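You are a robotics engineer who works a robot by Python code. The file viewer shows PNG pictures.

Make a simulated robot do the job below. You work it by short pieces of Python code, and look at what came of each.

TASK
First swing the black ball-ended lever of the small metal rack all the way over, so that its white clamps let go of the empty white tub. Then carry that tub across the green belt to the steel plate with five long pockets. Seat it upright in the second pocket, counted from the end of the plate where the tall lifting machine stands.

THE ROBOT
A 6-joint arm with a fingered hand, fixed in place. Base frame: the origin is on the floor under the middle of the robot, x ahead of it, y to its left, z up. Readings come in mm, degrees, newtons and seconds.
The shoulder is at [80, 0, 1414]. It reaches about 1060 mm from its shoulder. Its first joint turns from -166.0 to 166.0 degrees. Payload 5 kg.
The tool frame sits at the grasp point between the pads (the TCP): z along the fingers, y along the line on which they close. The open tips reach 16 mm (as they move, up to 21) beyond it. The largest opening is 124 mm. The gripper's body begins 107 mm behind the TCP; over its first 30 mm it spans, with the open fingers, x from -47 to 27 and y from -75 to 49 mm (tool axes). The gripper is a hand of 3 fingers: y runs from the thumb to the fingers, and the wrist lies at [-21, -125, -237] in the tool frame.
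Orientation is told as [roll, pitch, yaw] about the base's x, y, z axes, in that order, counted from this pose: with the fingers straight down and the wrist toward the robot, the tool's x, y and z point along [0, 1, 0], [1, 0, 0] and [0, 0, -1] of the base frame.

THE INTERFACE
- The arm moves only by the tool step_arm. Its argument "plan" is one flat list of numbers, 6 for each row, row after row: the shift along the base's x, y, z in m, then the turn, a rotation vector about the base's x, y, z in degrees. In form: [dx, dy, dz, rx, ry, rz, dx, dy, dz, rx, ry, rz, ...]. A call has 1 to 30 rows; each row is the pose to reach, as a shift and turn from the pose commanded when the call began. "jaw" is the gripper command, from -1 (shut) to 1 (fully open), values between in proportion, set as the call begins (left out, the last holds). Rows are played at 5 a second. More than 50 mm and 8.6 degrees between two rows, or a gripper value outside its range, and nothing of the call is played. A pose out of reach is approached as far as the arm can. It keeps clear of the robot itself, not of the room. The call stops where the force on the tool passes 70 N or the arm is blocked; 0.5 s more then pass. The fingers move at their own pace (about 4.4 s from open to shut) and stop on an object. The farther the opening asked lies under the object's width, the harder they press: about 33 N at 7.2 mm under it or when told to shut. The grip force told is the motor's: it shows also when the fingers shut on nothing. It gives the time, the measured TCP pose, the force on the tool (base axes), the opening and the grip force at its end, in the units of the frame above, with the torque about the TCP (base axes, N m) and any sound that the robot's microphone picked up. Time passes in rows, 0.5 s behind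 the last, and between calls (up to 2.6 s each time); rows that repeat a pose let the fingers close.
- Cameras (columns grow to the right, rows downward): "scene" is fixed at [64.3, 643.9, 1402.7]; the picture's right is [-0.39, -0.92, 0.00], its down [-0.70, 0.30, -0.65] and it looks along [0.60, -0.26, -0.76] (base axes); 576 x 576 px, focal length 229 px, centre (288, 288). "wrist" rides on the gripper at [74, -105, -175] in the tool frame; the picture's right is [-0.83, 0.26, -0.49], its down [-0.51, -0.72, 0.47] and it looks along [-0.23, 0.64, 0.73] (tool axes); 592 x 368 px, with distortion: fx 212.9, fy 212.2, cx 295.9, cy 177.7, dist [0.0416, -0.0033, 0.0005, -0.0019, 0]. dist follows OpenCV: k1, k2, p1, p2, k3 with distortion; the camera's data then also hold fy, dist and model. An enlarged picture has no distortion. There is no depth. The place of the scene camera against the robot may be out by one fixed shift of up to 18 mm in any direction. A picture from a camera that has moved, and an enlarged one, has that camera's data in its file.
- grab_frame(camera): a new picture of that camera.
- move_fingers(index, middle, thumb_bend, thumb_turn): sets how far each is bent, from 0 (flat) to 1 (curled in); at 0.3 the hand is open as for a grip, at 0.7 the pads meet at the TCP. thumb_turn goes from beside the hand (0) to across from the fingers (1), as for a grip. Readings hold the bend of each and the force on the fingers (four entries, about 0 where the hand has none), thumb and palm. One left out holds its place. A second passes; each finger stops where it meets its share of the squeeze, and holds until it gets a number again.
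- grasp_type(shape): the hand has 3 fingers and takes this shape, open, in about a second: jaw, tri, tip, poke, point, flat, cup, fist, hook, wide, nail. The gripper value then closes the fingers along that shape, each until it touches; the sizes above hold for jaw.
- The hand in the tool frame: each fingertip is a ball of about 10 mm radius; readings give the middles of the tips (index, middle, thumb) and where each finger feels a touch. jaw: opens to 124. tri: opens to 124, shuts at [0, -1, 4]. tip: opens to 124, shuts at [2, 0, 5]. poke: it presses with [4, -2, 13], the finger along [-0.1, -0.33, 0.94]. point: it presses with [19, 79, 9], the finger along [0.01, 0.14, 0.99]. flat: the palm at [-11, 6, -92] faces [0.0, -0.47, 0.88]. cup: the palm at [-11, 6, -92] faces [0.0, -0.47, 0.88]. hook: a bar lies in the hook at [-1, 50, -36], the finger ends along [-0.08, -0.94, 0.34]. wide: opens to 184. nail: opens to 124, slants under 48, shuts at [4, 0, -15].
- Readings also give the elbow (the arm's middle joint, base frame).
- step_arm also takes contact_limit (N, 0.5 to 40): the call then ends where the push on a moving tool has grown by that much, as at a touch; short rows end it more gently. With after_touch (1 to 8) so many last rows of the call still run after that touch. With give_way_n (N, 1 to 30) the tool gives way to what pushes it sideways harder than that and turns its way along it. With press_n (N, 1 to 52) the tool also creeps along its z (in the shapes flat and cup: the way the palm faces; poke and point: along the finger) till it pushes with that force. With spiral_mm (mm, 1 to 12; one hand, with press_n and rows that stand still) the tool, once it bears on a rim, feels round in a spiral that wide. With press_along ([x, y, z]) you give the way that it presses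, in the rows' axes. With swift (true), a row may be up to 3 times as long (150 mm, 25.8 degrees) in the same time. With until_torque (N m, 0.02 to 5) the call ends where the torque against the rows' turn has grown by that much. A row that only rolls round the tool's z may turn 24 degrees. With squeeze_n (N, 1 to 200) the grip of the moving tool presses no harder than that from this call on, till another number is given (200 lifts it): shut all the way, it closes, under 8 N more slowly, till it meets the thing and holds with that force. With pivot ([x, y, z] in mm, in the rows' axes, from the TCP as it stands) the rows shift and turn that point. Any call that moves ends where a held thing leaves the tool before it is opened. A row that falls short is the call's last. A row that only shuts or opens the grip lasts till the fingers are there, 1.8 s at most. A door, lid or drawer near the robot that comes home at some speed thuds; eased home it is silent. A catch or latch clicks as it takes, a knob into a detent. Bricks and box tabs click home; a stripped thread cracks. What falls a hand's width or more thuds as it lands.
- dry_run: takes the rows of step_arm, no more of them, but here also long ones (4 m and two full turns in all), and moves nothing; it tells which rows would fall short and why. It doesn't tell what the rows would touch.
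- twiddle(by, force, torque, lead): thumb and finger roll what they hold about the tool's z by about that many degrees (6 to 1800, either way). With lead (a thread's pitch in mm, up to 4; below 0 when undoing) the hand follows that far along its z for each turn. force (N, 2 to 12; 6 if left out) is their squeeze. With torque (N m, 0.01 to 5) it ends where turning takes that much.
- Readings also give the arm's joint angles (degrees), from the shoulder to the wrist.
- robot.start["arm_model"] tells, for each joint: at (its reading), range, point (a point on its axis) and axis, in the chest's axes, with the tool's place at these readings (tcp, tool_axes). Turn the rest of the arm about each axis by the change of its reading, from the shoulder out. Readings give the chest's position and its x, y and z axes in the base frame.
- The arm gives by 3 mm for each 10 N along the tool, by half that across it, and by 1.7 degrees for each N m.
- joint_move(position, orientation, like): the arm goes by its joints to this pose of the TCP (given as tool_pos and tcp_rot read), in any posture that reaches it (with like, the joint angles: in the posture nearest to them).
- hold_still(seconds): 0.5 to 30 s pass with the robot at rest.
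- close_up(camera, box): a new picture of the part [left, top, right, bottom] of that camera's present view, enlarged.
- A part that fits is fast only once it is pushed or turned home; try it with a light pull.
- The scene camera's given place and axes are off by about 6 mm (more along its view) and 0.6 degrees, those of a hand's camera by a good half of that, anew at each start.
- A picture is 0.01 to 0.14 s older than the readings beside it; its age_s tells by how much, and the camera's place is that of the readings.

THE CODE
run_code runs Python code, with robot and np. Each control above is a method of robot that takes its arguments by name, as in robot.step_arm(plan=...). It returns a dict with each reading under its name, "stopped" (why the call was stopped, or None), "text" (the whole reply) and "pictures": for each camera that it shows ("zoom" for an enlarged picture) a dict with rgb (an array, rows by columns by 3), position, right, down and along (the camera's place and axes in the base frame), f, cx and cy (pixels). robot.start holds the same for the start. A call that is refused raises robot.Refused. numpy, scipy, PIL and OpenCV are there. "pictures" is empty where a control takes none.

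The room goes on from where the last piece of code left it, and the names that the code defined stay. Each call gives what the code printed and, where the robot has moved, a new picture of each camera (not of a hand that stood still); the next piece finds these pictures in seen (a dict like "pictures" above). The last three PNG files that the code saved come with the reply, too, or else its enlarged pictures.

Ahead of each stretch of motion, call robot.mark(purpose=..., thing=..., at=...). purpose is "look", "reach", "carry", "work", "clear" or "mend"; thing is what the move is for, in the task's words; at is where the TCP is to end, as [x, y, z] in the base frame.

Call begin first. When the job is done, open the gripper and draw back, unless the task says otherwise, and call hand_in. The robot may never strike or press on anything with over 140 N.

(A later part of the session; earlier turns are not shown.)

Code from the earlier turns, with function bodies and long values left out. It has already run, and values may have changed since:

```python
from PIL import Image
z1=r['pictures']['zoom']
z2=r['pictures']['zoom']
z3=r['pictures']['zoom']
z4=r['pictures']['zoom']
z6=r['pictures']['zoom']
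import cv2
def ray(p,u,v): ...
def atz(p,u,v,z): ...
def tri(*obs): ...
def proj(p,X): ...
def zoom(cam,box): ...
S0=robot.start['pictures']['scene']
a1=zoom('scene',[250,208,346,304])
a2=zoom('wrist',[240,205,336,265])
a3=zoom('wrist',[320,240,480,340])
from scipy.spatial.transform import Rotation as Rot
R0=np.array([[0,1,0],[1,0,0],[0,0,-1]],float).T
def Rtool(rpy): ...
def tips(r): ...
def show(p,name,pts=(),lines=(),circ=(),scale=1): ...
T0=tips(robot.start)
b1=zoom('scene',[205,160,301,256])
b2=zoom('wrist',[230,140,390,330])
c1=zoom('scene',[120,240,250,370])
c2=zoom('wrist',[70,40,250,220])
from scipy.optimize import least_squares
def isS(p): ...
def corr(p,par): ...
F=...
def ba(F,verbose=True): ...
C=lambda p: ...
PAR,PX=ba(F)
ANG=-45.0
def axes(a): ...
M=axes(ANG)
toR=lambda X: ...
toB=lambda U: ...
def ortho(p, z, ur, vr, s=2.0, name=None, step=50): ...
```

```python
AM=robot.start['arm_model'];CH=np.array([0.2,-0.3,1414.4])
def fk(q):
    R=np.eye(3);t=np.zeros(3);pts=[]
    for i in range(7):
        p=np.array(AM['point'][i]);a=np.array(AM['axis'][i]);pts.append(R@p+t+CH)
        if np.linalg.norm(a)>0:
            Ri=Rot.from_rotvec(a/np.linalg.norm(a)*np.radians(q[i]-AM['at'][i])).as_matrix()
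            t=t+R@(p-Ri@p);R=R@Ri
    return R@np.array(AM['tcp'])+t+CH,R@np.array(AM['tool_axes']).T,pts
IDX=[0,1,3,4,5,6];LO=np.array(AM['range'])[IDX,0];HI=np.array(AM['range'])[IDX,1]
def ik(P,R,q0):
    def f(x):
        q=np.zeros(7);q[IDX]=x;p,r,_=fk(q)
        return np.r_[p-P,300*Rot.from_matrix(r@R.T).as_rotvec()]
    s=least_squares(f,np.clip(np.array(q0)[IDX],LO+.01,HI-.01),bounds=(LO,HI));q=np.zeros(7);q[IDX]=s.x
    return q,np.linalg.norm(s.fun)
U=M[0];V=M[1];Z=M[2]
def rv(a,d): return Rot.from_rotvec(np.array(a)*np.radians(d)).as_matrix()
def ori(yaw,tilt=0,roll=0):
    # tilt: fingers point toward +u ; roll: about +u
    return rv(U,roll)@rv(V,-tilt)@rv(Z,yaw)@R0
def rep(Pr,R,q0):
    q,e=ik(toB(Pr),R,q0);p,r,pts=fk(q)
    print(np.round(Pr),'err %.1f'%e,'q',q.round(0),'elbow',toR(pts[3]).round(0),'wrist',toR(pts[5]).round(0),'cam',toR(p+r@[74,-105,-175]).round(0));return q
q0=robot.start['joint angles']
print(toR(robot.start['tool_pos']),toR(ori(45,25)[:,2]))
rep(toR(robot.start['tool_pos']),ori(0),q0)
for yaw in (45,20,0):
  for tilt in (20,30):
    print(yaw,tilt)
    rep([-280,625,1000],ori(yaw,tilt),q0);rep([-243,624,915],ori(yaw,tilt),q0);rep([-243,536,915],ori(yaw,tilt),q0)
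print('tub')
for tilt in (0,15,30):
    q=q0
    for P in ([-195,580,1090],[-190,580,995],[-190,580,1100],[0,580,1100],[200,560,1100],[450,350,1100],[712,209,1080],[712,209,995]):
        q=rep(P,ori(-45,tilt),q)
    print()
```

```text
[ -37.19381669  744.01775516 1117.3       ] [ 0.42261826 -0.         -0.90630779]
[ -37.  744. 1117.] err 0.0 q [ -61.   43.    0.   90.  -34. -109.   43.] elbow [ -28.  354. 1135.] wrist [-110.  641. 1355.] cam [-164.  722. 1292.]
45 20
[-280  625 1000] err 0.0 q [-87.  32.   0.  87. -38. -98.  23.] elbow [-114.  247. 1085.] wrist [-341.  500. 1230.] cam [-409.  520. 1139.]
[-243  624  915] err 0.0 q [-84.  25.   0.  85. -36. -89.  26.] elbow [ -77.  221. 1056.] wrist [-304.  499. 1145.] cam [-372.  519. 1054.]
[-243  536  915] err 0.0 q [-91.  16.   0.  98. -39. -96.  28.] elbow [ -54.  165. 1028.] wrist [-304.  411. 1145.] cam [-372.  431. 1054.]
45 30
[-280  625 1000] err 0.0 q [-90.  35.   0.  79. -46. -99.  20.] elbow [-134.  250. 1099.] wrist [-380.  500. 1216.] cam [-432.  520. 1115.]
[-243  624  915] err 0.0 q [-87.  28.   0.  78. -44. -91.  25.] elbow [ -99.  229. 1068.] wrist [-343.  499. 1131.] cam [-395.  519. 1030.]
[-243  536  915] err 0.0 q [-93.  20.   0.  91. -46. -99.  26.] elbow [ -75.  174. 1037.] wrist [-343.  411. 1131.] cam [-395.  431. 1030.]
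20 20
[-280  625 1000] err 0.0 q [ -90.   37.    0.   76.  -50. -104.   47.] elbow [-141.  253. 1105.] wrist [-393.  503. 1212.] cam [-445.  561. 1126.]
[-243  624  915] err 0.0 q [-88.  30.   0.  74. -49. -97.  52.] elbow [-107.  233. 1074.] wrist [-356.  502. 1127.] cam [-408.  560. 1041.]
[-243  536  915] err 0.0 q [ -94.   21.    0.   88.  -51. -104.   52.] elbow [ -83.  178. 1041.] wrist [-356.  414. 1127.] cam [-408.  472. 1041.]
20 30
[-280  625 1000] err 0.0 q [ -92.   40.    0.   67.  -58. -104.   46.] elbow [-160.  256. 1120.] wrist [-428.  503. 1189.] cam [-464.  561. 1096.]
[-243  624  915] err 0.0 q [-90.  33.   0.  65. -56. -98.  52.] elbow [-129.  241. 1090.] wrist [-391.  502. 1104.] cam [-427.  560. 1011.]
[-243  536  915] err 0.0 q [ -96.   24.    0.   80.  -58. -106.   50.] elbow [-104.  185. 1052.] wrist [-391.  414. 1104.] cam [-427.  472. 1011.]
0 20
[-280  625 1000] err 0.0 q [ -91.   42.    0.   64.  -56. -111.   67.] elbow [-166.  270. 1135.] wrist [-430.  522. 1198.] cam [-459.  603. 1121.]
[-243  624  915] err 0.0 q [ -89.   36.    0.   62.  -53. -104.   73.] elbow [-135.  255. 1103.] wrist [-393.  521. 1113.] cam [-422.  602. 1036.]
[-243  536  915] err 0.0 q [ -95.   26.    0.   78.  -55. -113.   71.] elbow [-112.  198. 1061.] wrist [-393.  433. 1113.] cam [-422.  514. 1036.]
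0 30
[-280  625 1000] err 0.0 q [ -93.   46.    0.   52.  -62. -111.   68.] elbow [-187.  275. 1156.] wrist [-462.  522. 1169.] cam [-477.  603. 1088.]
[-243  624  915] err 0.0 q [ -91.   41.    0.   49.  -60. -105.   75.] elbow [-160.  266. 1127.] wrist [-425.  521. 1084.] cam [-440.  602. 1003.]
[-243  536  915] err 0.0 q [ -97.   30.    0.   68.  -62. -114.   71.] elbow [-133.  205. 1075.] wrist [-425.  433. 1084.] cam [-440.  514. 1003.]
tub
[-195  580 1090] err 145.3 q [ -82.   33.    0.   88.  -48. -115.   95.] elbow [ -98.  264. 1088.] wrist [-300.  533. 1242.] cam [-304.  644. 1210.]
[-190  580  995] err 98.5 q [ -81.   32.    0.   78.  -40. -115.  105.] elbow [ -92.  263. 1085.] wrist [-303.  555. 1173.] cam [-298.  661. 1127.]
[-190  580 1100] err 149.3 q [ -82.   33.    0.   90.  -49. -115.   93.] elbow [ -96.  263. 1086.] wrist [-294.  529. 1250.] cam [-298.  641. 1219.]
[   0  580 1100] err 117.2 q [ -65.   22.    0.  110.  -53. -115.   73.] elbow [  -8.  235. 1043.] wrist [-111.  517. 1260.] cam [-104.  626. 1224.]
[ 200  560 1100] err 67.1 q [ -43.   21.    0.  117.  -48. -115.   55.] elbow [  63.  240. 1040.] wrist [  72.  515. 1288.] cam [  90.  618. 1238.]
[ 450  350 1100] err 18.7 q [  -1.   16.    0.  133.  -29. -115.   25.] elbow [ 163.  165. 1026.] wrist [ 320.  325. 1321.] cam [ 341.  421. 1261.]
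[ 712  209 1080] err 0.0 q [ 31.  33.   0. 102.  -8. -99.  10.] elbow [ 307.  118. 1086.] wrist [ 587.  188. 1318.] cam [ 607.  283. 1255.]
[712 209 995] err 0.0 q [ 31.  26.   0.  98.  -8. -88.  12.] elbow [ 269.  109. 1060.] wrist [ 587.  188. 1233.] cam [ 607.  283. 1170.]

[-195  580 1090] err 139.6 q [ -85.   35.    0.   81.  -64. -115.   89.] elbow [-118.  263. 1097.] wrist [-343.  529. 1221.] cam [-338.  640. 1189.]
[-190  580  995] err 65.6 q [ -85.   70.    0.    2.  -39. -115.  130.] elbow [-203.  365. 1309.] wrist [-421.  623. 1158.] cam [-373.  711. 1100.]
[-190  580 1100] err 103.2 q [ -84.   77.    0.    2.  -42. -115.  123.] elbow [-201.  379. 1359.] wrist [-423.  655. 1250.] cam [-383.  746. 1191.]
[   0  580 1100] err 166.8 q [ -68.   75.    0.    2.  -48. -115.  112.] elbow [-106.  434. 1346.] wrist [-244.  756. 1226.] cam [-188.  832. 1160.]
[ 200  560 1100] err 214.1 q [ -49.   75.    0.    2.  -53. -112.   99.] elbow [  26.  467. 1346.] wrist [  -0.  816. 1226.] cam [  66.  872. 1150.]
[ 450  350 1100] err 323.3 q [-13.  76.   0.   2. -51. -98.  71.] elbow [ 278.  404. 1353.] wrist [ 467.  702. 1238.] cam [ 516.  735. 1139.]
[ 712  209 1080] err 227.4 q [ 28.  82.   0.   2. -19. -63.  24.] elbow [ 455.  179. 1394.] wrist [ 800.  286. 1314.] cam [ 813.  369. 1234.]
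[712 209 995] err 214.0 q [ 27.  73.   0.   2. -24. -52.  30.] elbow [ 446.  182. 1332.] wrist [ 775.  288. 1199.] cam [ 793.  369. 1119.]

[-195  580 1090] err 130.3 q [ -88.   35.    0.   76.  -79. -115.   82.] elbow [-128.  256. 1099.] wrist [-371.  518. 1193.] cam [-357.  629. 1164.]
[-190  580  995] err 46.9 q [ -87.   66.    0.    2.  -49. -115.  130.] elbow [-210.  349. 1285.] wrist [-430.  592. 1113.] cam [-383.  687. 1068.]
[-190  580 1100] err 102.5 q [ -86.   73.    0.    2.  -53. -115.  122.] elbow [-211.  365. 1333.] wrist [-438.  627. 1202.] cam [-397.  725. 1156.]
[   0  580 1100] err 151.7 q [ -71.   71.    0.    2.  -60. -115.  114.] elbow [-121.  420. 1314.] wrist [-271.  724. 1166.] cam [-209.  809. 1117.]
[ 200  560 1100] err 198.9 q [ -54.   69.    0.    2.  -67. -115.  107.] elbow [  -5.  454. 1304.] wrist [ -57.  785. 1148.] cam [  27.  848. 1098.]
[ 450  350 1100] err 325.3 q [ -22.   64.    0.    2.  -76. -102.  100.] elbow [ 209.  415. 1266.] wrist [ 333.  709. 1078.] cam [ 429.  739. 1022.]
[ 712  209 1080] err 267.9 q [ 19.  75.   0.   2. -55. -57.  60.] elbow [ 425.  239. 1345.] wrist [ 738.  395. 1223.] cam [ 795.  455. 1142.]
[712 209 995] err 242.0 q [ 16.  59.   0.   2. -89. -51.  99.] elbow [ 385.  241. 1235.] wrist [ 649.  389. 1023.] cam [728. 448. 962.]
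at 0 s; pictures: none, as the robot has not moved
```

```python
from scipy.interpolate import CubicSpline,PchipInterpolator
from scipy.spatial.transform import Slerp
CMD=[np.array(robot.start['tool_pos'],float),Rtool(robot.start['tcp_rot'])]
LAST=robot.start
def path(wps,step=30,astep=6,ease=True,n=None):
    P=[toR(CMD[0])]+[np.array(w[0],float) for w in wps];Rs=[CMD[1]]+[w[1] for w in wps]
    d=[max(np.linalg.norm(P[i+1]-P[i])/step,np.degrees(Rot.from_matrix(Rs[i+1]@Rs[i].T).magnitude())/astep,1e-3) for i in range(len(wps))]
    s=np.r_[0,np.cumsum(d)];n=n or max(2,int(np.ceil(s[-1]*(1.3 if ease else 1))))
    t=np.arange(1,n+1)/n
    if ease:
        a=0.23;vm=1/(1-a);t=np.where(t<a,vm*t*t/(2*a),np.where(t>1-a,1-vm*(1-t)**2/(2*a),vm*(t-a/2)))
    ss=np.clip(t*s[-1],0,s[-1]);f=PchipInterpolator(s,np.array(P));sl=Slerp(s,Rot.from_matrix(Rs))
    return [(f(x),sl(x).as_matrix()) for x in ss]
def rows(poses):
    return [float(x) for p,R in poses for x in np.r_[(toB(p)-CMD[0])/1000,np.degrees(Rot.from_matrix(R@CMD[1].T).as_rotvec())]]
def tell(r):
    print('stopped',r['stopped'],'| room',toR(r['tool_pos']).round(1),'rot',r['tcp_rot'],'F(room)',toR(r['contact_force']).round(1),'T(room)',toR(r['torque']).round(2),'w',r['gripper_width'],'gf',r['grasp_force'],'ff',r['finger forces'],'q',r['joint angles'])
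def play(poses,**kw):
    global LAST
    r=robot.step_arm(plan=rows(poses),**kw);LAST=r
    if r['stopped']: CMD[:]=[np.array(r['tool_pos'],float),Rtool(r['tcp_rot'])]
    else: CMD[:]=[toB(poses[-1][0]),poses[-1][1]]
    tell(r);return r
def check(poses,every=2):
    q=LAST['joint angles']
    for i,(p,R) in enumerate(poses):
        if i%every==0 or i==len(poses)-1: q=rep(p,R,q)
    print(robot.dry_run(plan=rows(poses))['text'])
def mark(purpose,thing,Pr): robot.mark(purpose=purpose,thing=thing,at=[float(x) for x in toB(Pr).round(1)])
RL=ori(45,25)
ps=path([([-215,690,1110],ori(30,16)),([-300,626,1040],RL)])
check(ps)
mark('reach','black ball-ended lever',[-243,624,915])
r=play(ps,jaw=0.0);print(r['text'])
```

```text
[ -42.  743. 1117.] err 0.0 q [ -62.   43.    0.   90.  -34. -109.   43.] elbow [ -31.  353. 1135.] wrist [-116.  639. 1355.] cam [-170.  720. 1291.]
[ -82.  736. 1117.] err 0.0 q [ -66.   43.    0.   89.  -36. -108.   39.] elbow [ -52.  347. 1136.] wrist [-157.  628. 1352.] cam [-215.  702. 1285.]
[-140.  720. 1115.] err 0.0 q [ -71.   42.    0.   89.  -38. -107.   34.] elbow [ -81.  333. 1135.] wrist [-217.  605. 1346.] cam [-280.  668. 1272.]
[-191.  701. 1112.] err 0.0 q [ -77.   42.    0.   88.  -40. -105.   28.] elbow [-106.  317. 1133.] wrist [-269.  578. 1339.] cam [-335.  629. 1258.]
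[-237.  678. 1103.] err 0.0 q [ -82.   42.    0.   86.  -42. -104.   23.] elbow [-127.  302. 1132.] wrist [-314.  553. 1328.] cam [-380.  591. 1241.]
[-276.  649. 1070.] err 0.0 q [ -86.   40.    0.   84.  -42. -103.   21.] elbow [-139.  279. 1122.] wrist [-356.  524. 1295.] cam [-419.  551. 1202.]
[-297.  629. 1043.] err 0.0 q [ -89.   38.    0.   83.  -43. -102.   20.] elbow [-144.  263. 1113.] wrist [-378.  504. 1268.] cam [-439.  524. 1171.]
[-300.  626. 1040.] err 0.0 q [ -90.   38.    0.   82.  -43. -102.   20.] elbow [-144.  261. 1112.] wrist [-381.  501. 1264.] cam [-441.  521. 1167.]
every row is in reach
fingertips at the last pose, as now bent (base frame): [[277.0, 708.0, 1034.0], [294.0, 692.0, 1044.0], [181.0, 602.0, 1040.0]]
stopped None | room [-298.8  625.6 1042.7] rot [-25.1, -0.2, 44.9] F(room) [ 0.1 -0.4  0.2] T(room) [-0.   -0.03  0.03] w 61.5 gf 0.1 ff [0.0, 0.0, 0.0, 0.0, 0.0, 0.0] q [-89.5, 38.1, 0.0, 82.7, -42.8, -101.9, 19.6]
clock: 3.2
tool_pos: [231.1, 653.7, 1042.7]
tcp_rot: [-25.1, -0.2, 44.9]
contact_force: [-0.2, -0.4, 0.2]
torque: [-0.02, -0.02, 0.03]
gripper_width: 61.5
grasp_force: 0.1
shape: jaw
bend: [0.5, 0.5, 0.5, 1.0]
finger forces: [0.0, 0.0, 0.0, 0.0, 0.0, 0.0]
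fingertips: [[9.0, 39.8, 5.5], [-15.4, 39.2, 4.9], [-0.1, -42.1, 3.4]]
joint angles: [-89.5, 38.1, 0.0, 82.7, -42.8, -101.9, 19.6]
elbow: [77.7, 288.0, 1112.1]
joints allow a turn about the tool's z of: [50.0, -130.0]
chest position: [0.2, -0.3, 1414.4]
chest axes: [[1.0, 0.0, 0.0], [0.0, 1.0, -0.0001], [0.0, 0.0001, 1.0]]
at 3 s; pictures: scene, wrist
```

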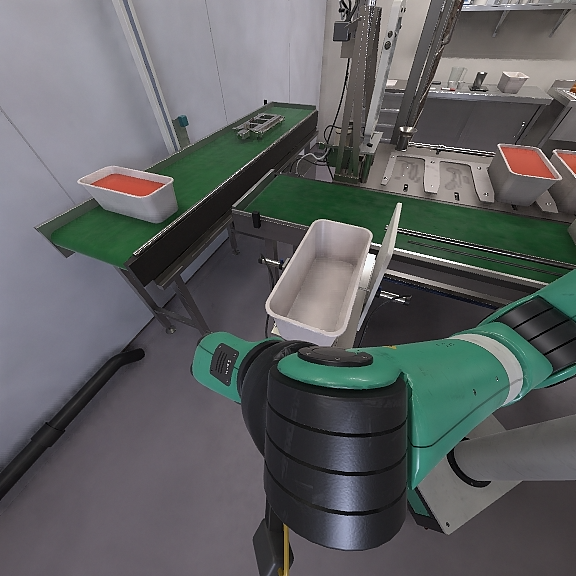

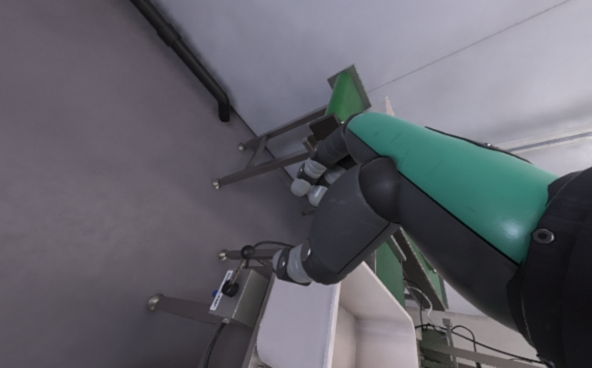

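```python
S1,W1=seen['scene'],seen['wrist']
d1=zoom('wrist',[180,240,300,330]);show(d1,'d1.png',scale=2)
d2=zoom('scene',[320,120,512,312]);show(d2,'d2.png',scale=2)
d3=zoom('wrist',[250,250,440,368]);show(d3,'d3.png',scale=2)
d4=zoom('scene',[410,130,506,226]);d5=zoom('scene',[480,130,576,226]);d6=zoom('scene',[340,190,436,286])
print(d1['position'],W1['position'])
```

```text
[  57.3  679.6 1168.1] [  57.3  679.6 1168.1]
at 3 s; pictures: d1.png, d2.png, d3.png
```

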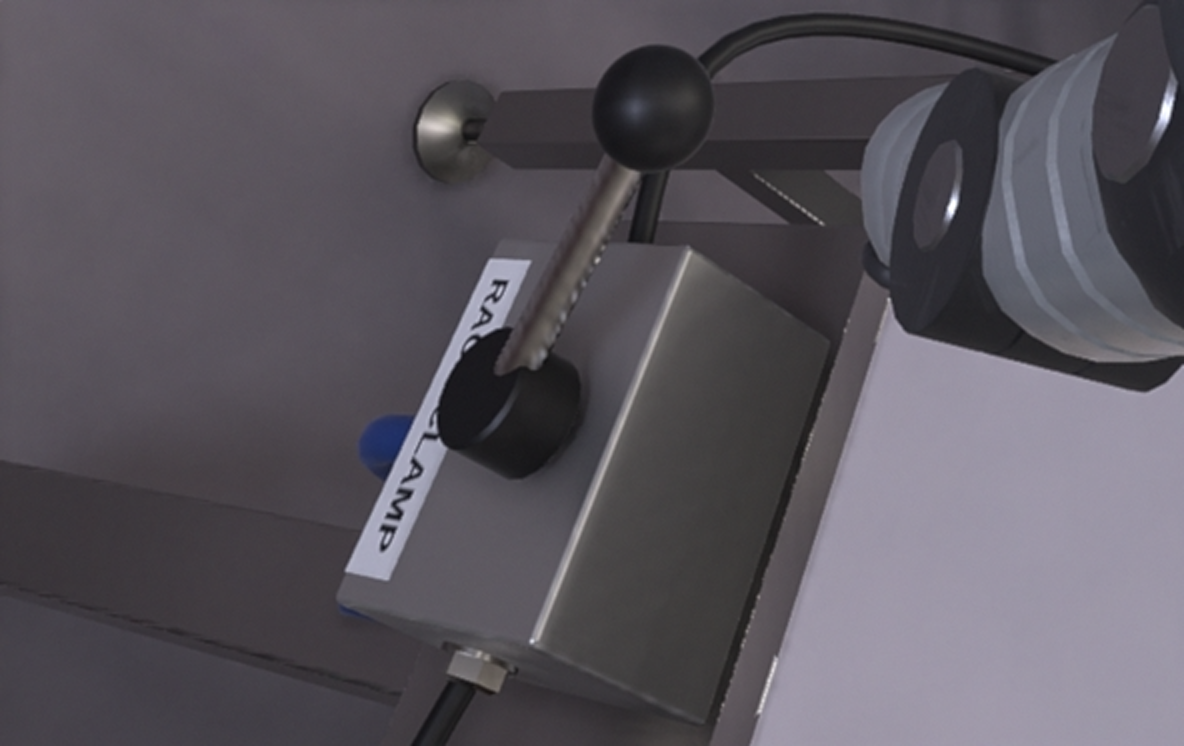

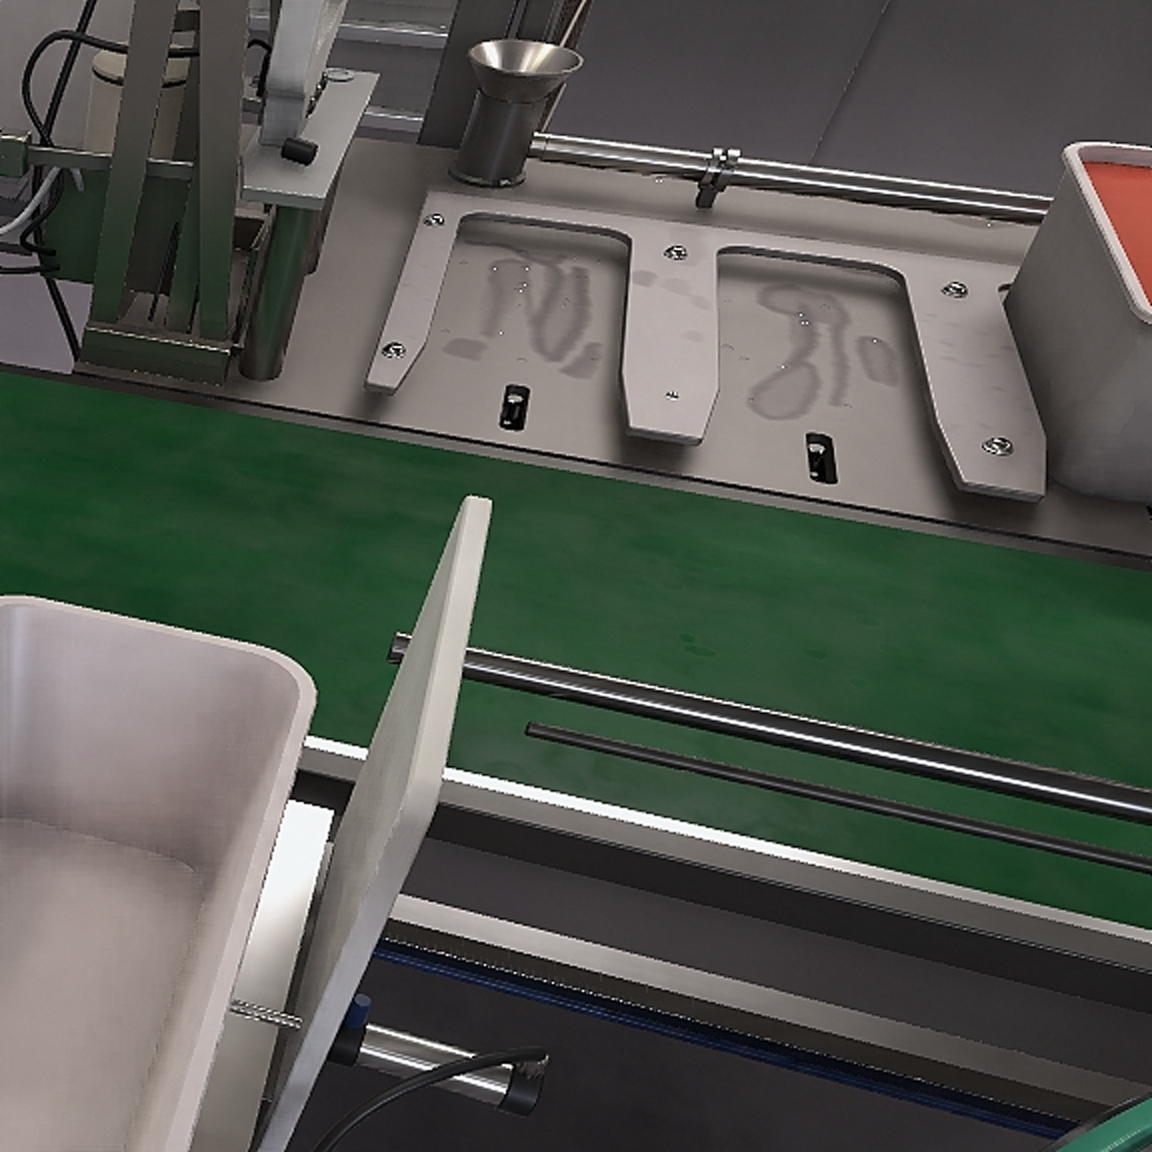

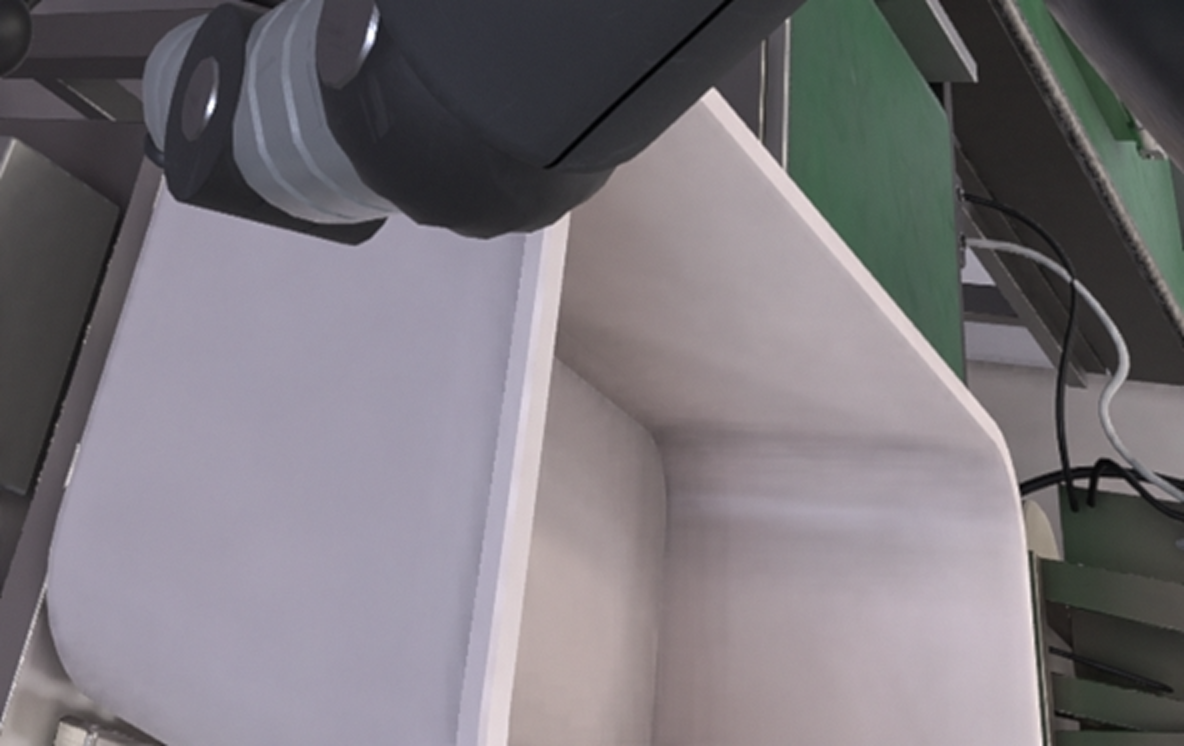

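```python
F.update({'ball':([(z4,113.5,263,1.5),(d1,653/2,108/2,1)],{}),
'bxL':([(z4,217,170,2),(d1,689/2,250/2,1)],{}),
'bxR':([(z4,471,270,2),(d1,533/2,642/2,1)],{}),
'lbTL':([(z4,232,252,2),(d1,531/2,261/2,1)],{}),
'lbTR':([(z4,443,337,2),(d1,388/2,580/2,1)],{}),
'lbBR':([(z4,439,354,2),(d1,345/2,571/2,1)],{}),
'hubF':([(z4,317,311,5),(d1,478/2,389/2,2)],{}),
})
PAR,PX=ba(F)
for n in PX: print(n,toR(PX[n]).round(1))
print('ball r',46/z4['f']*np.dot(PX['ball']-C(z4)['position'],z4['along']),29.7/d1['f']*np.dot(PX['ball']-C(d1)['position'],d1['along']))
def atR(p,u,v,ax,val):
    o,d=ray(C(p),u,v);o=toR(o);d=toR(d);return (o+d*(val-o[ax])/d[ax]).round(1)
print('scene cam',toR(C(S0)['position']))
for v in (462,465,468): print('post',[atR(d2,x/2,y/2,1,v) for x,y in [(467,496),(410,785),(375,885),(258,1150)]])
for u in (-198,-202,-206): print('rim near top edge',atR(d3,543/2,240/2,0,u),atR(d3,481/2,740/2,0,u),atR(z1,350,152,0,u),'lip bottom',atR(d3,525/2,240/2,0,u))
```

```text
par [ 7.92 11.04  6.09  0.59  0.01  0.81 -1.08  1.06  2.23 -0.03  0.14 -0.06]
sd [3.04 2.09 2.29 0.22 0.21 0.22 1.07 1.15 1.91 0.2  0.21 0.21]
thumb [ 428.   552.6 1114.8] [ 0.3  0.1 -0.1 -0.1  0.1  0.2  0.1]
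index [ 570.8  561.  1113.7] [ 0.   0.2 -0.1 -0.1  0.1 -0.1  0.2]
middle [ 572.3  536.4 1112.2] [-0.4  0.3  0.2 -0.1  0.3]
blue [516.2 495.  975.1] [-0.1  0.   0.   0. ]
hose [562.1 541.8 973.9] [-0.4  0.2  0.2  0.1]
f1 [884.8 856.2   5.3] [ 0.3  0.4  0.1 -0.9  0.1]
f2 [1142.8 1114.8    5.1] [ 0.   0.2  0.2 -0.2  0. ]
f3 [1765.6  493.8    5. ] [ 0.2 -0.  -0.3 -0.3  0. ]
k1 [765.4 933.2 893.8] [-0.2 -0.1  0.   0.3]
k2 [764.5 932.7 788.2] [-0.1 -0.1  0.   0.2]
k3 [773.4 884.2 761.6] [ 0.2  0.1 -0.1 -0.3]
k4 [783.9 951.4 891.9] [-0.3 -0.2 -0.   0.5]
ball [278.6 609.8 902.3] [ 0.3  0.   0.  -0.3]
bxL [301.2 574.9 878.3] [ 0.2  0.   0.  -0.1]
bxR [253.3 526.8 877.5] [-0.6 -0.2 -0.1  0.4]
lbTL [296.6 573.2 835. ] [ 0.4  0.   0.  -0.3]
lbTR [254.3 531.2 835. ] [-0.5 -0.1 -0.1  0.3]
lbBR [255.2 530.6 819.7] [ 0.3  0.1  0.  -0.1]
hubF [266.4 562.1 854.5] [-0.1 -0.  -0.   0.1]
thumb [ -88.1  693.4 1114.8]
index [   6.9  800.3 1113.7]
middle [  25.4  784.  1112.2]
blue [ 15.  715.  975.1]
hose [ 14.4 780.6 973.9]
f1 [  20.2 1231.1    5.3]
f2 [  19.8 1596.4    5.1]
f3 [ 899.3 1597.6    5. ]
k1 [-118.7 1201.1  893.8]
k2 [-118.9 1200.1  788.2]
k3 [ -78.3 1172.1  761.6]
k4 [-118.4 1227.   891.9]
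ball [-234.2  628.2  902.3]
bxL [-193.5  619.5  878.3]
bxR [-193.4  551.6  877.5]
lbTL [-195.6  615.   835. ]
lbTR [-195.8  555.4  835. ]
lbBR [-194.7  555.6  819.7]
hubF [-209.1  585.8  854.5]
ball r 10.862572351929172 10.681707087783433
scene cam [-412.04472501  514.1862913  1408.78517765]
post [array([ 268.5,  462. , 1064.7]), array([  36.5,  462. , 1070.3]), array([  16.,  462., 1037.]), array([ 30.1, 462. , 840.1])]
post [array([ 229.4,  465. , 1084.5]), array([  10.7,  465. , 1089.7]), array([  -8.6,  465. , 1058.4]), array([  4.7, 465. , 872.8])]
post [array([ 190.3,  468. , 1104.3]), array([ -15.1,  468. , 1109.2]), array([ -33.2,  468. , 1079.7]), array([-20.8, 468. , 905.5])]
rim near top edge [-198.   603.3 1035.8] [-198.   530.7 1036.5] [-198.   581.2 1033.8] lip bottom [-198.   603.1 1032.1]
rim near top edge [-202.   602.  1037.9] [-202.   530.5 1038.6] [-202.   579.9 1040.8] lip bottom [-202.   601.7 1034.3]
rim near top edge [-206.   600.6 1040.1] [-206.   530.4 1040.8] [-206.   578.7 1047.8] lip bottom [-206.   600.4 1036.5]
at 3 s; pictures: none, as the robot has not moved
```

```python
BALL=np.array([-233,628.7,900.5])
RG=ori(45,25,10);print(toR(RG[:,2]))
RG=ori(45,25,-10) if toR(RG[:,2])[1]>0 else RG
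print(toR(RG[:,2]))
OFF=np.array([-3,0,4.])
Pg=BALL-toR(RG@OFF)
ps=path([(Pg-toR(RG[:,2])*45,RG),(Pg,RG)],step=22)
check(ps,3)
r=play(ps)
e1=zoom('wrist',[220,165,360,315]);show(e1,'e1.png',circ=[(t,10) for t in tips(r)]+[(toB(BALL),11)],scale=2)
```

```text
[ 0.42261826  0.1573787  -0.89253894]
[ 0.42261826 -0.1573787  -0.89253894]
[-298.  627. 1035.] err 0.0 q [ -89.   38.    0.   82.  -42. -101.   20.] elbow [-143.  262. 1112.] wrist [-379.  505. 1260.] cam [-439.  523. 1163.]
[-274.  635.  981.] err 0.0 q [-86.  37.   0.  77. -37. -99.  20.] elbow [-125.  268. 1105.] wrist [-355.  535. 1217.] cam [-415.  545. 1118.]
[-246.  634.  922.] err 0.0 q [-83.  34.   0.  74. -34. -95.  21.] elbow [-104.  264. 1091.] wrist [-328.  550. 1164.] cam [-387.  552. 1065.]
[-237.  629.  903.] err 0.0 q [-83.  32.   0.  74. -34. -94.  21.] elbow [ -96.  256. 1082.] wrist [-318.  545. 1145.] cam [-378.  548. 1046.]
every row is in reach
fingertips at the last pose, as now bent (base frame): [[301.0, 642.0, 890.0], [317.0, 628.0, 899.0], [249.0, 581.0, 909.0]]
stopped None | room [-234.9  629.3  902.9] rot [-25.0, 10.1, 45.1] F(room) [ 0.8 -0.9 -0.2] T(room) [ 0.02  0.02 -0.01] w 61.5 gf 0.1 ff [0.1, 0.0, 0.0, 0.0, 0.0, 0.0] q [-82.3, 31.4, 0.0, 75.1, -33.4, -94.0, 20.6]
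at 5 s; pictures: scene, wrist, e1.png
```

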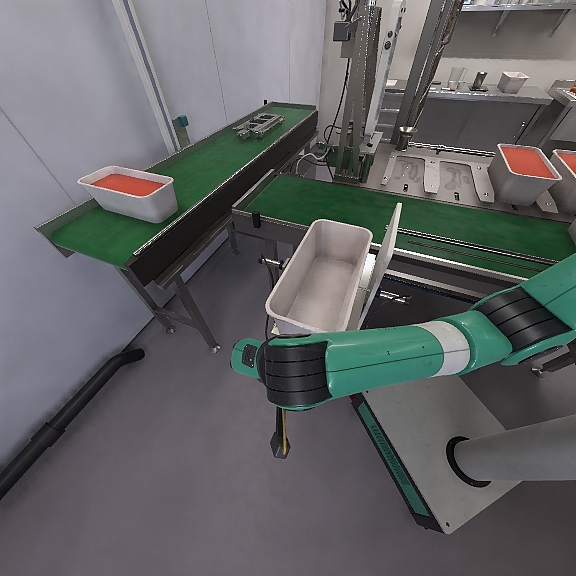

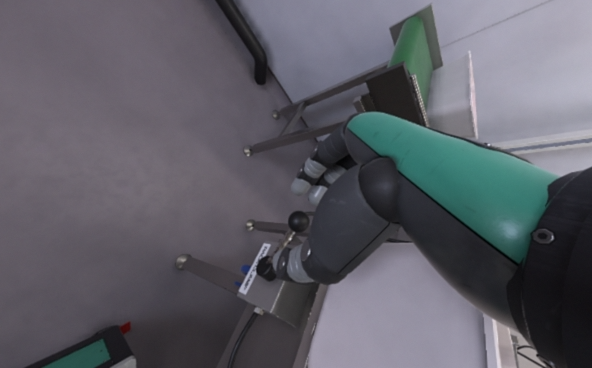

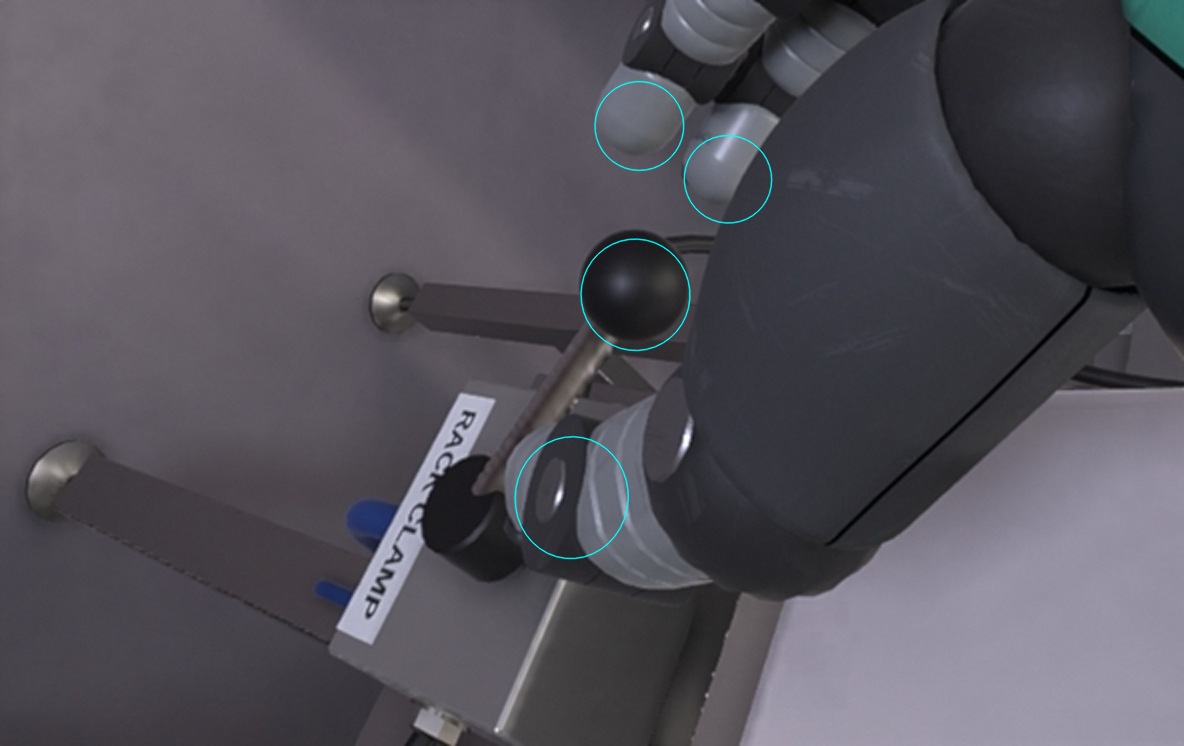

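```python
W2=seen['wrist']
for n,(x,y,s) in {'ball':(635,286,1),'lbTL':(495,399,1),'lbTR':(371,644,1),'lbBR':(337,627,1),'bxR':(499,731,1.5),'hubF':(459,505,2)}.items(): F[n][0].append((e1,x/2,y/2,s))
F['rf']=([(d1,457/2,132/2,2),(e1,397/2,303/2,1.5)],{2:(5,3)})
PAR,PX=ba(F,False);print(PAR.round(2))
for n in PX: print(n,toR(PX[n]).round(1))
print('ball r',46/z4['f']*np.dot(PX['ball']-C(z4)['position'],z4['along']),29.7/d1['f']*np.dot(PX['ball']-C(d1)['position'],d1['along']),27.5/e1['f']*np.dot(PX['ball']-C(e1)['position'],e1['along']))
print('ball in tool',(PX['ball']-LAST['tool_pos'])@Rtool(LAST['tcp_rot']))
print('wrist only',toR(tri((d1,653/2,108/2),(e1,635/2,286/2))[0]),toR(tri((d1,478/2,389/2),(e1,459/2,505/2))[0]))
```

```text
[ 5.82  8.75  7.1   0.85 -0.07  1.01  0.07  1.42  2.02  0.08 -0.14  0.24]
thumb [ -88.2  693.3 1114.8]
index [   6.9  800.4 1113.8]
middle [  25.4  784.  1112.2]
blue [ 13.9 715.8 975.2]
hose [ 13.3 781.4 974.3]
f1 [  15.5 1237.2    5.3]
f2 [  14.6 1604.6    5. ]
f3 [ 894.8 1606.3    5. ]
k1 [-119.1 1208.3  891.8]
k2 [-119.9 1206.9  785.8]
k3 [ -79.3 1178.4  759.2]
k4 [-118.9 1234.8  889.8]
ball [-234.8  628.5  901.1]
bxL [-193.7  619.9  876.1]
bxR [-193.3  551.8  874.9]
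lbTL [-195.2  616.   830.9]
lbTR [-195.   555.8  830.4]
lbBR [-194.   556.1  815.1]
hubF [-209.6  586.1  852.7]
rf [298.2 896.3   5. ]
ball r 10.906086010806082 10.707287561790565 10.928632881402908
ball in tool [ 0.68500068 -0.51996027  1.80011538]
wrist only [-234.75945135  628.90077119  901.8       ] [-208.24294706  586.40365364  852.2       ]
at 5 s; pictures: none, as the robot has not moved
```

```python
mark('work','black ball-ended lever',[-236,543,902])
P=toR(CMD[0]+CMD[1]@np.array([1.5,0,-1]))
r=play([(P,CMD[1])]*8,jaw=-1,squeeze_n=12);print(r['text'])
e2=zoom('wrist',[220,165,360,315]);show(e2,'e2.png',scale=2)
```

```text
stopped None | room [-238.   628.6  905.3] rot [-25.0, 10.1, 45.1] F(room) [-0.8  2.4  0. ] T(room) [ 0.01 -0.05  0.03] w 11.8 gf 6.3 ff [1.0, 1.6, 0.0, 0.0, 1.0, 0.0] q [-82.5, 31.6, 0.0, 74.8, -33.5, -94.0, 20.8]
clock: 7.5
tool_pos: [276.2, 612.8, 905.3]
tcp_rot: [-25.0, 10.1, 45.1]
contact_force: [1.1, 2.3, 0.0]
mean force: [0.14, 0.34, -0.22]
torque: [-0.03, -0.04, 0.03]
gripper_width: 11.8
grasp_force: 6.3
shape: jaw
bend: [0.67, 0.67, 0.64, 1.0]
finger forces: [1.0, 1.6, 0.0, 0.0, 1.0, 0.0]
fingertips: [[7.3, 14.5, 4.5], [-15.2, 12.2, 5.4], [-0.2, -21.7, 4.4]]
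touch: [[2.5, 7.3, 3.9], [-10.7, 6.6, 3.9], [-1.6, -11.8, 3.8]]
joint angles: [-82.5, 31.6, 0.0, 74.8, -33.5, -94.0, 20.8]
elbow: [114.0, 249.6, 1080.3]
joints allow a turn about the tool's z of: [60.0, -110.0]
chest position: [0.2, -0.3, 1414.4]
chest axes: [[1.0, 0.0, 0.0], [0.0, 1.0, -0.0001], [0.0, 0.0001, 1.0]]
at 7 s; pictures: scene, wrist, e2.png
```

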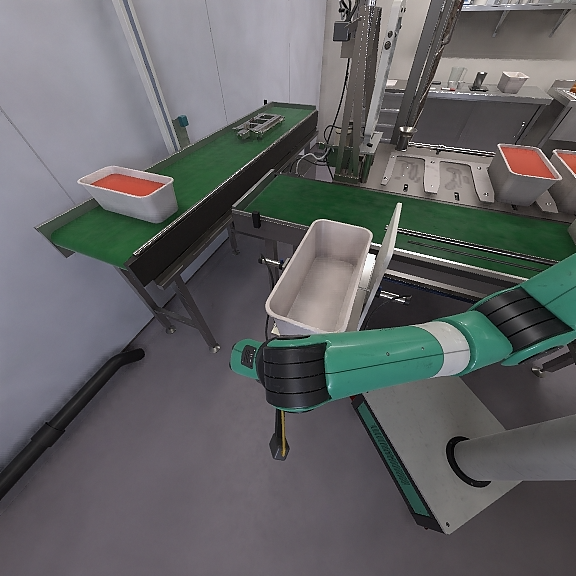

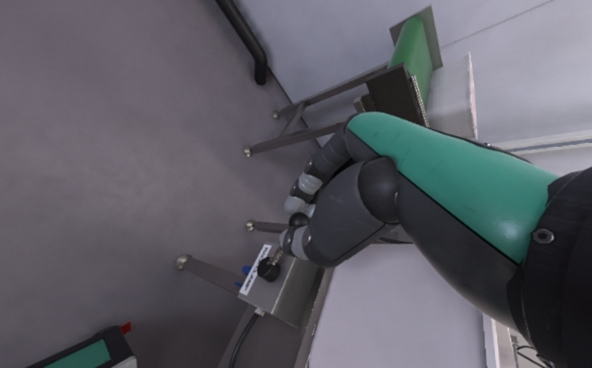

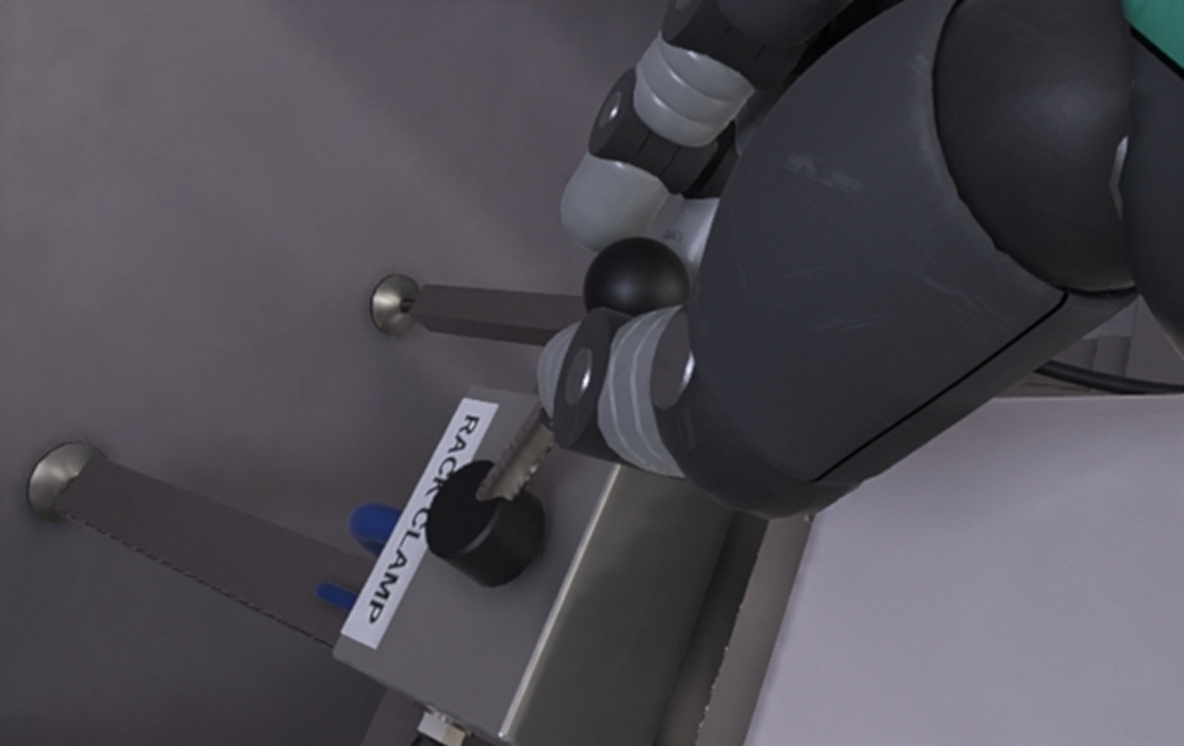

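```python
OFF=np.array([-3,-1,4.]);B0=toR(CMD[0]+CMD[1]@OFF);A0=41.2;RAD=64.0
HUB=B0-np.array([0,RAD*np.sin(np.radians(A0)),RAD*np.cos(np.radians(A0))]);print(B0,HUB)
def lev(a):
    R=ori(45,25,-10+(A0-a)*0.28)
    return (HUB+np.array([0,RAD*np.sin(np.radians(a)),RAD*np.cos(np.radians(a))])-toR(R@OFF),R)
ps=[lev(a) for a in np.linspace(A0,-48,23)[1:]]
check(ps,7)
r=play(ps,contact_limit=14);print(r['text'])
b=toR(np.array(r['tool_pos'])+Rtool(r['tcp_rot'])@OFF)-HUB;print('angle',np.degrees(np.arctan2(b[1],b[2])),np.hypot(b[1],b[2]))
e3=zoom('wrist',[200,145,360,305]);show(e3,'e3.png',scale=2)
e4=zoom('scene',[325,240,421,336]);show(e4,'e4.png')
```

```text
[-234.78207994  627.76249061  900.9418905 ] [-234.78207994  585.60636516  852.78733633]
[-239.  626.  906.] err 0.0 q [-83.  31.   0.  76. -34. -94.  22.] elbow [ -96.  251. 1079.] wrist [-320.  537. 1147.] cam [-380.  541. 1048.]
[-239.  596.  918.] err 0.0 q [-87.  24.   0.  87. -40. -93.  24.] elbow [ -80.  209. 1052.] wrist [-320.  475. 1145.] cam [-380.  493. 1047.]
[-239.  565.  916.] err 0.0 q [-92.  17.   0.  93. -47. -91.  30.] elbow [ -60.  167. 1030.] wrist [-320.  414. 1123.] cam [-380.  445. 1029.]
[-239.  538.  898.] err 0.0 q [-96.  11.   0.  95. -54. -87.  39.] elbow [ -37.  132. 1015.] wrist [-320.  360. 1083.] cam [-380.  404.  994.]
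every row is in reach
fingertips at the last pose, as now bent (base frame): [[220.0, 563.0, 896.0], [233.0, 546.0, 904.0], [199.0, 533.0, 891.0]]
stopped None | room [-239.1  541.6  904.5] rot [-24.7, -15.7, 44.8] F(room) [-1.3  9.8 -0.2] T(room) [ 0.25  0.03 -0.04] w 5.8 gf 12.5 ff [12.9, 10.2, 0.1, 0.0, 11.1, 0.1] q [-96.0, 11.1, 0.0, 96.4, -54.5, -86.7, 38.5]
clock: 12.4
tool_pos: [213.9, 552.0, 904.5]
tcp_rot: [-24.7, -15.7, 44.8]
contact_force: [6.0, 7.9, -0.2]
torque: [0.2, -0.16, -0.04]
gripper_width: 5.8
grasp_force: 12.5
shape: jaw
bend: [0.65, 0.67, 0.66, 1.0]
finger forces: [12.9, 10.2, 0.1, 0.0, 11.1, 0.1]
fingertips: [[8.0, 13.0, 6.5], [-15.9, 12.7, 4.6], [2.3, -16.7, 3.7]]
touch: [[4.6, 7.8, 5.6], [-10.6, 8.1, 4.2], [-1.9, -9.9, 3.9]]
joint angles: [-96.0, 11.1, 0.0, 96.4, -54.5, -86.7, 38.5]
elbow: [68.5, 116.3, 1015.5]
joints allow a turn about the tool's z of: [60.0, -130.0]
chest position: [0.4, 0.0, 1414.4]
chest axes: [[1.0, 0.0, -0.0002], [0.0, 1.0, -0.0003], [0.0002, 0.0003, 1.0]]
heard: click
angle -42.0719695024384 66.21338239470948
at 12 s; pictures: scene, wrist, e3.png, e4.png
```

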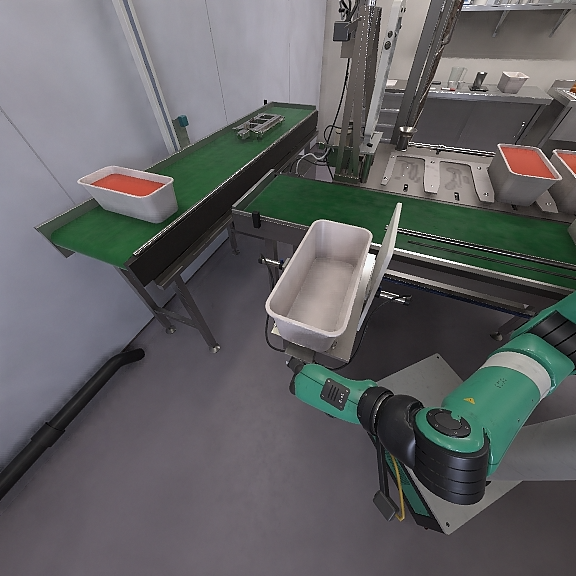

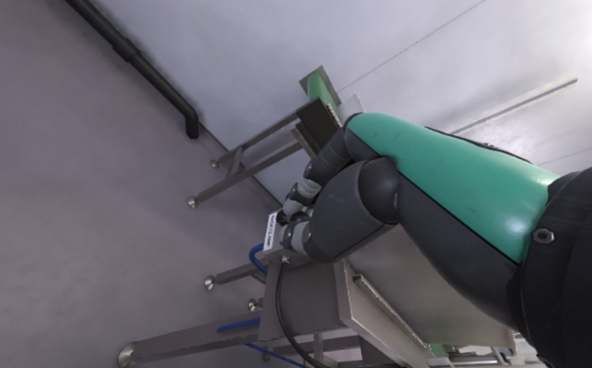

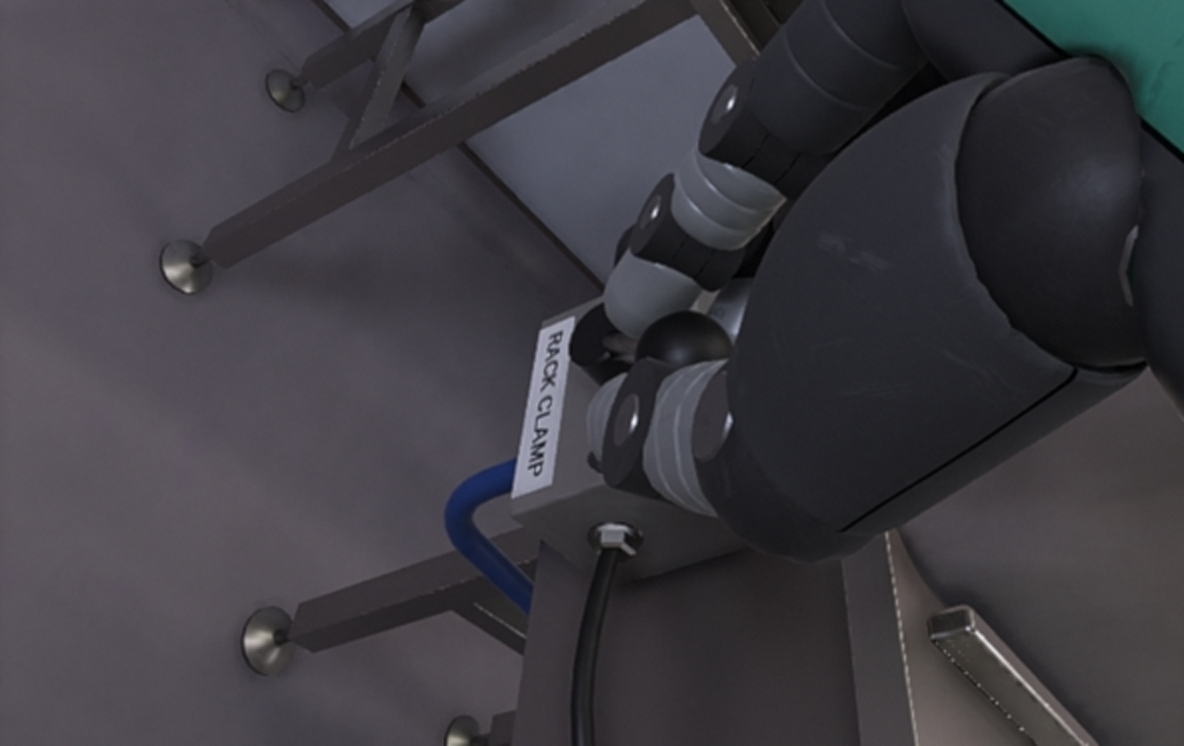

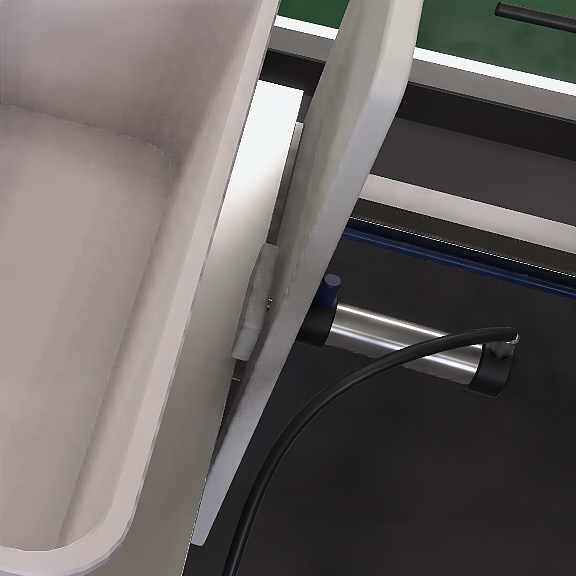

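```python
W3=seen['wrist'];S3=seen['scene']
g1=zoom('scene',[240,190,420,370])
g2=zoom('wrist',[330,270,520,368]);show(g2,'g2.png',scale=2)
Image.fromarray(cv2.resize(z6['rgb'][273:373,452:592],None,fx=6,fy=6,interpolation=cv2.INTER_CUBIC)).save('g3.png')
ortho(g1,1036,(-299,260),(401,820),2,'o1.png')
```

```text
at 12 s; pictures: g2.png, g3.png, o1.png
```

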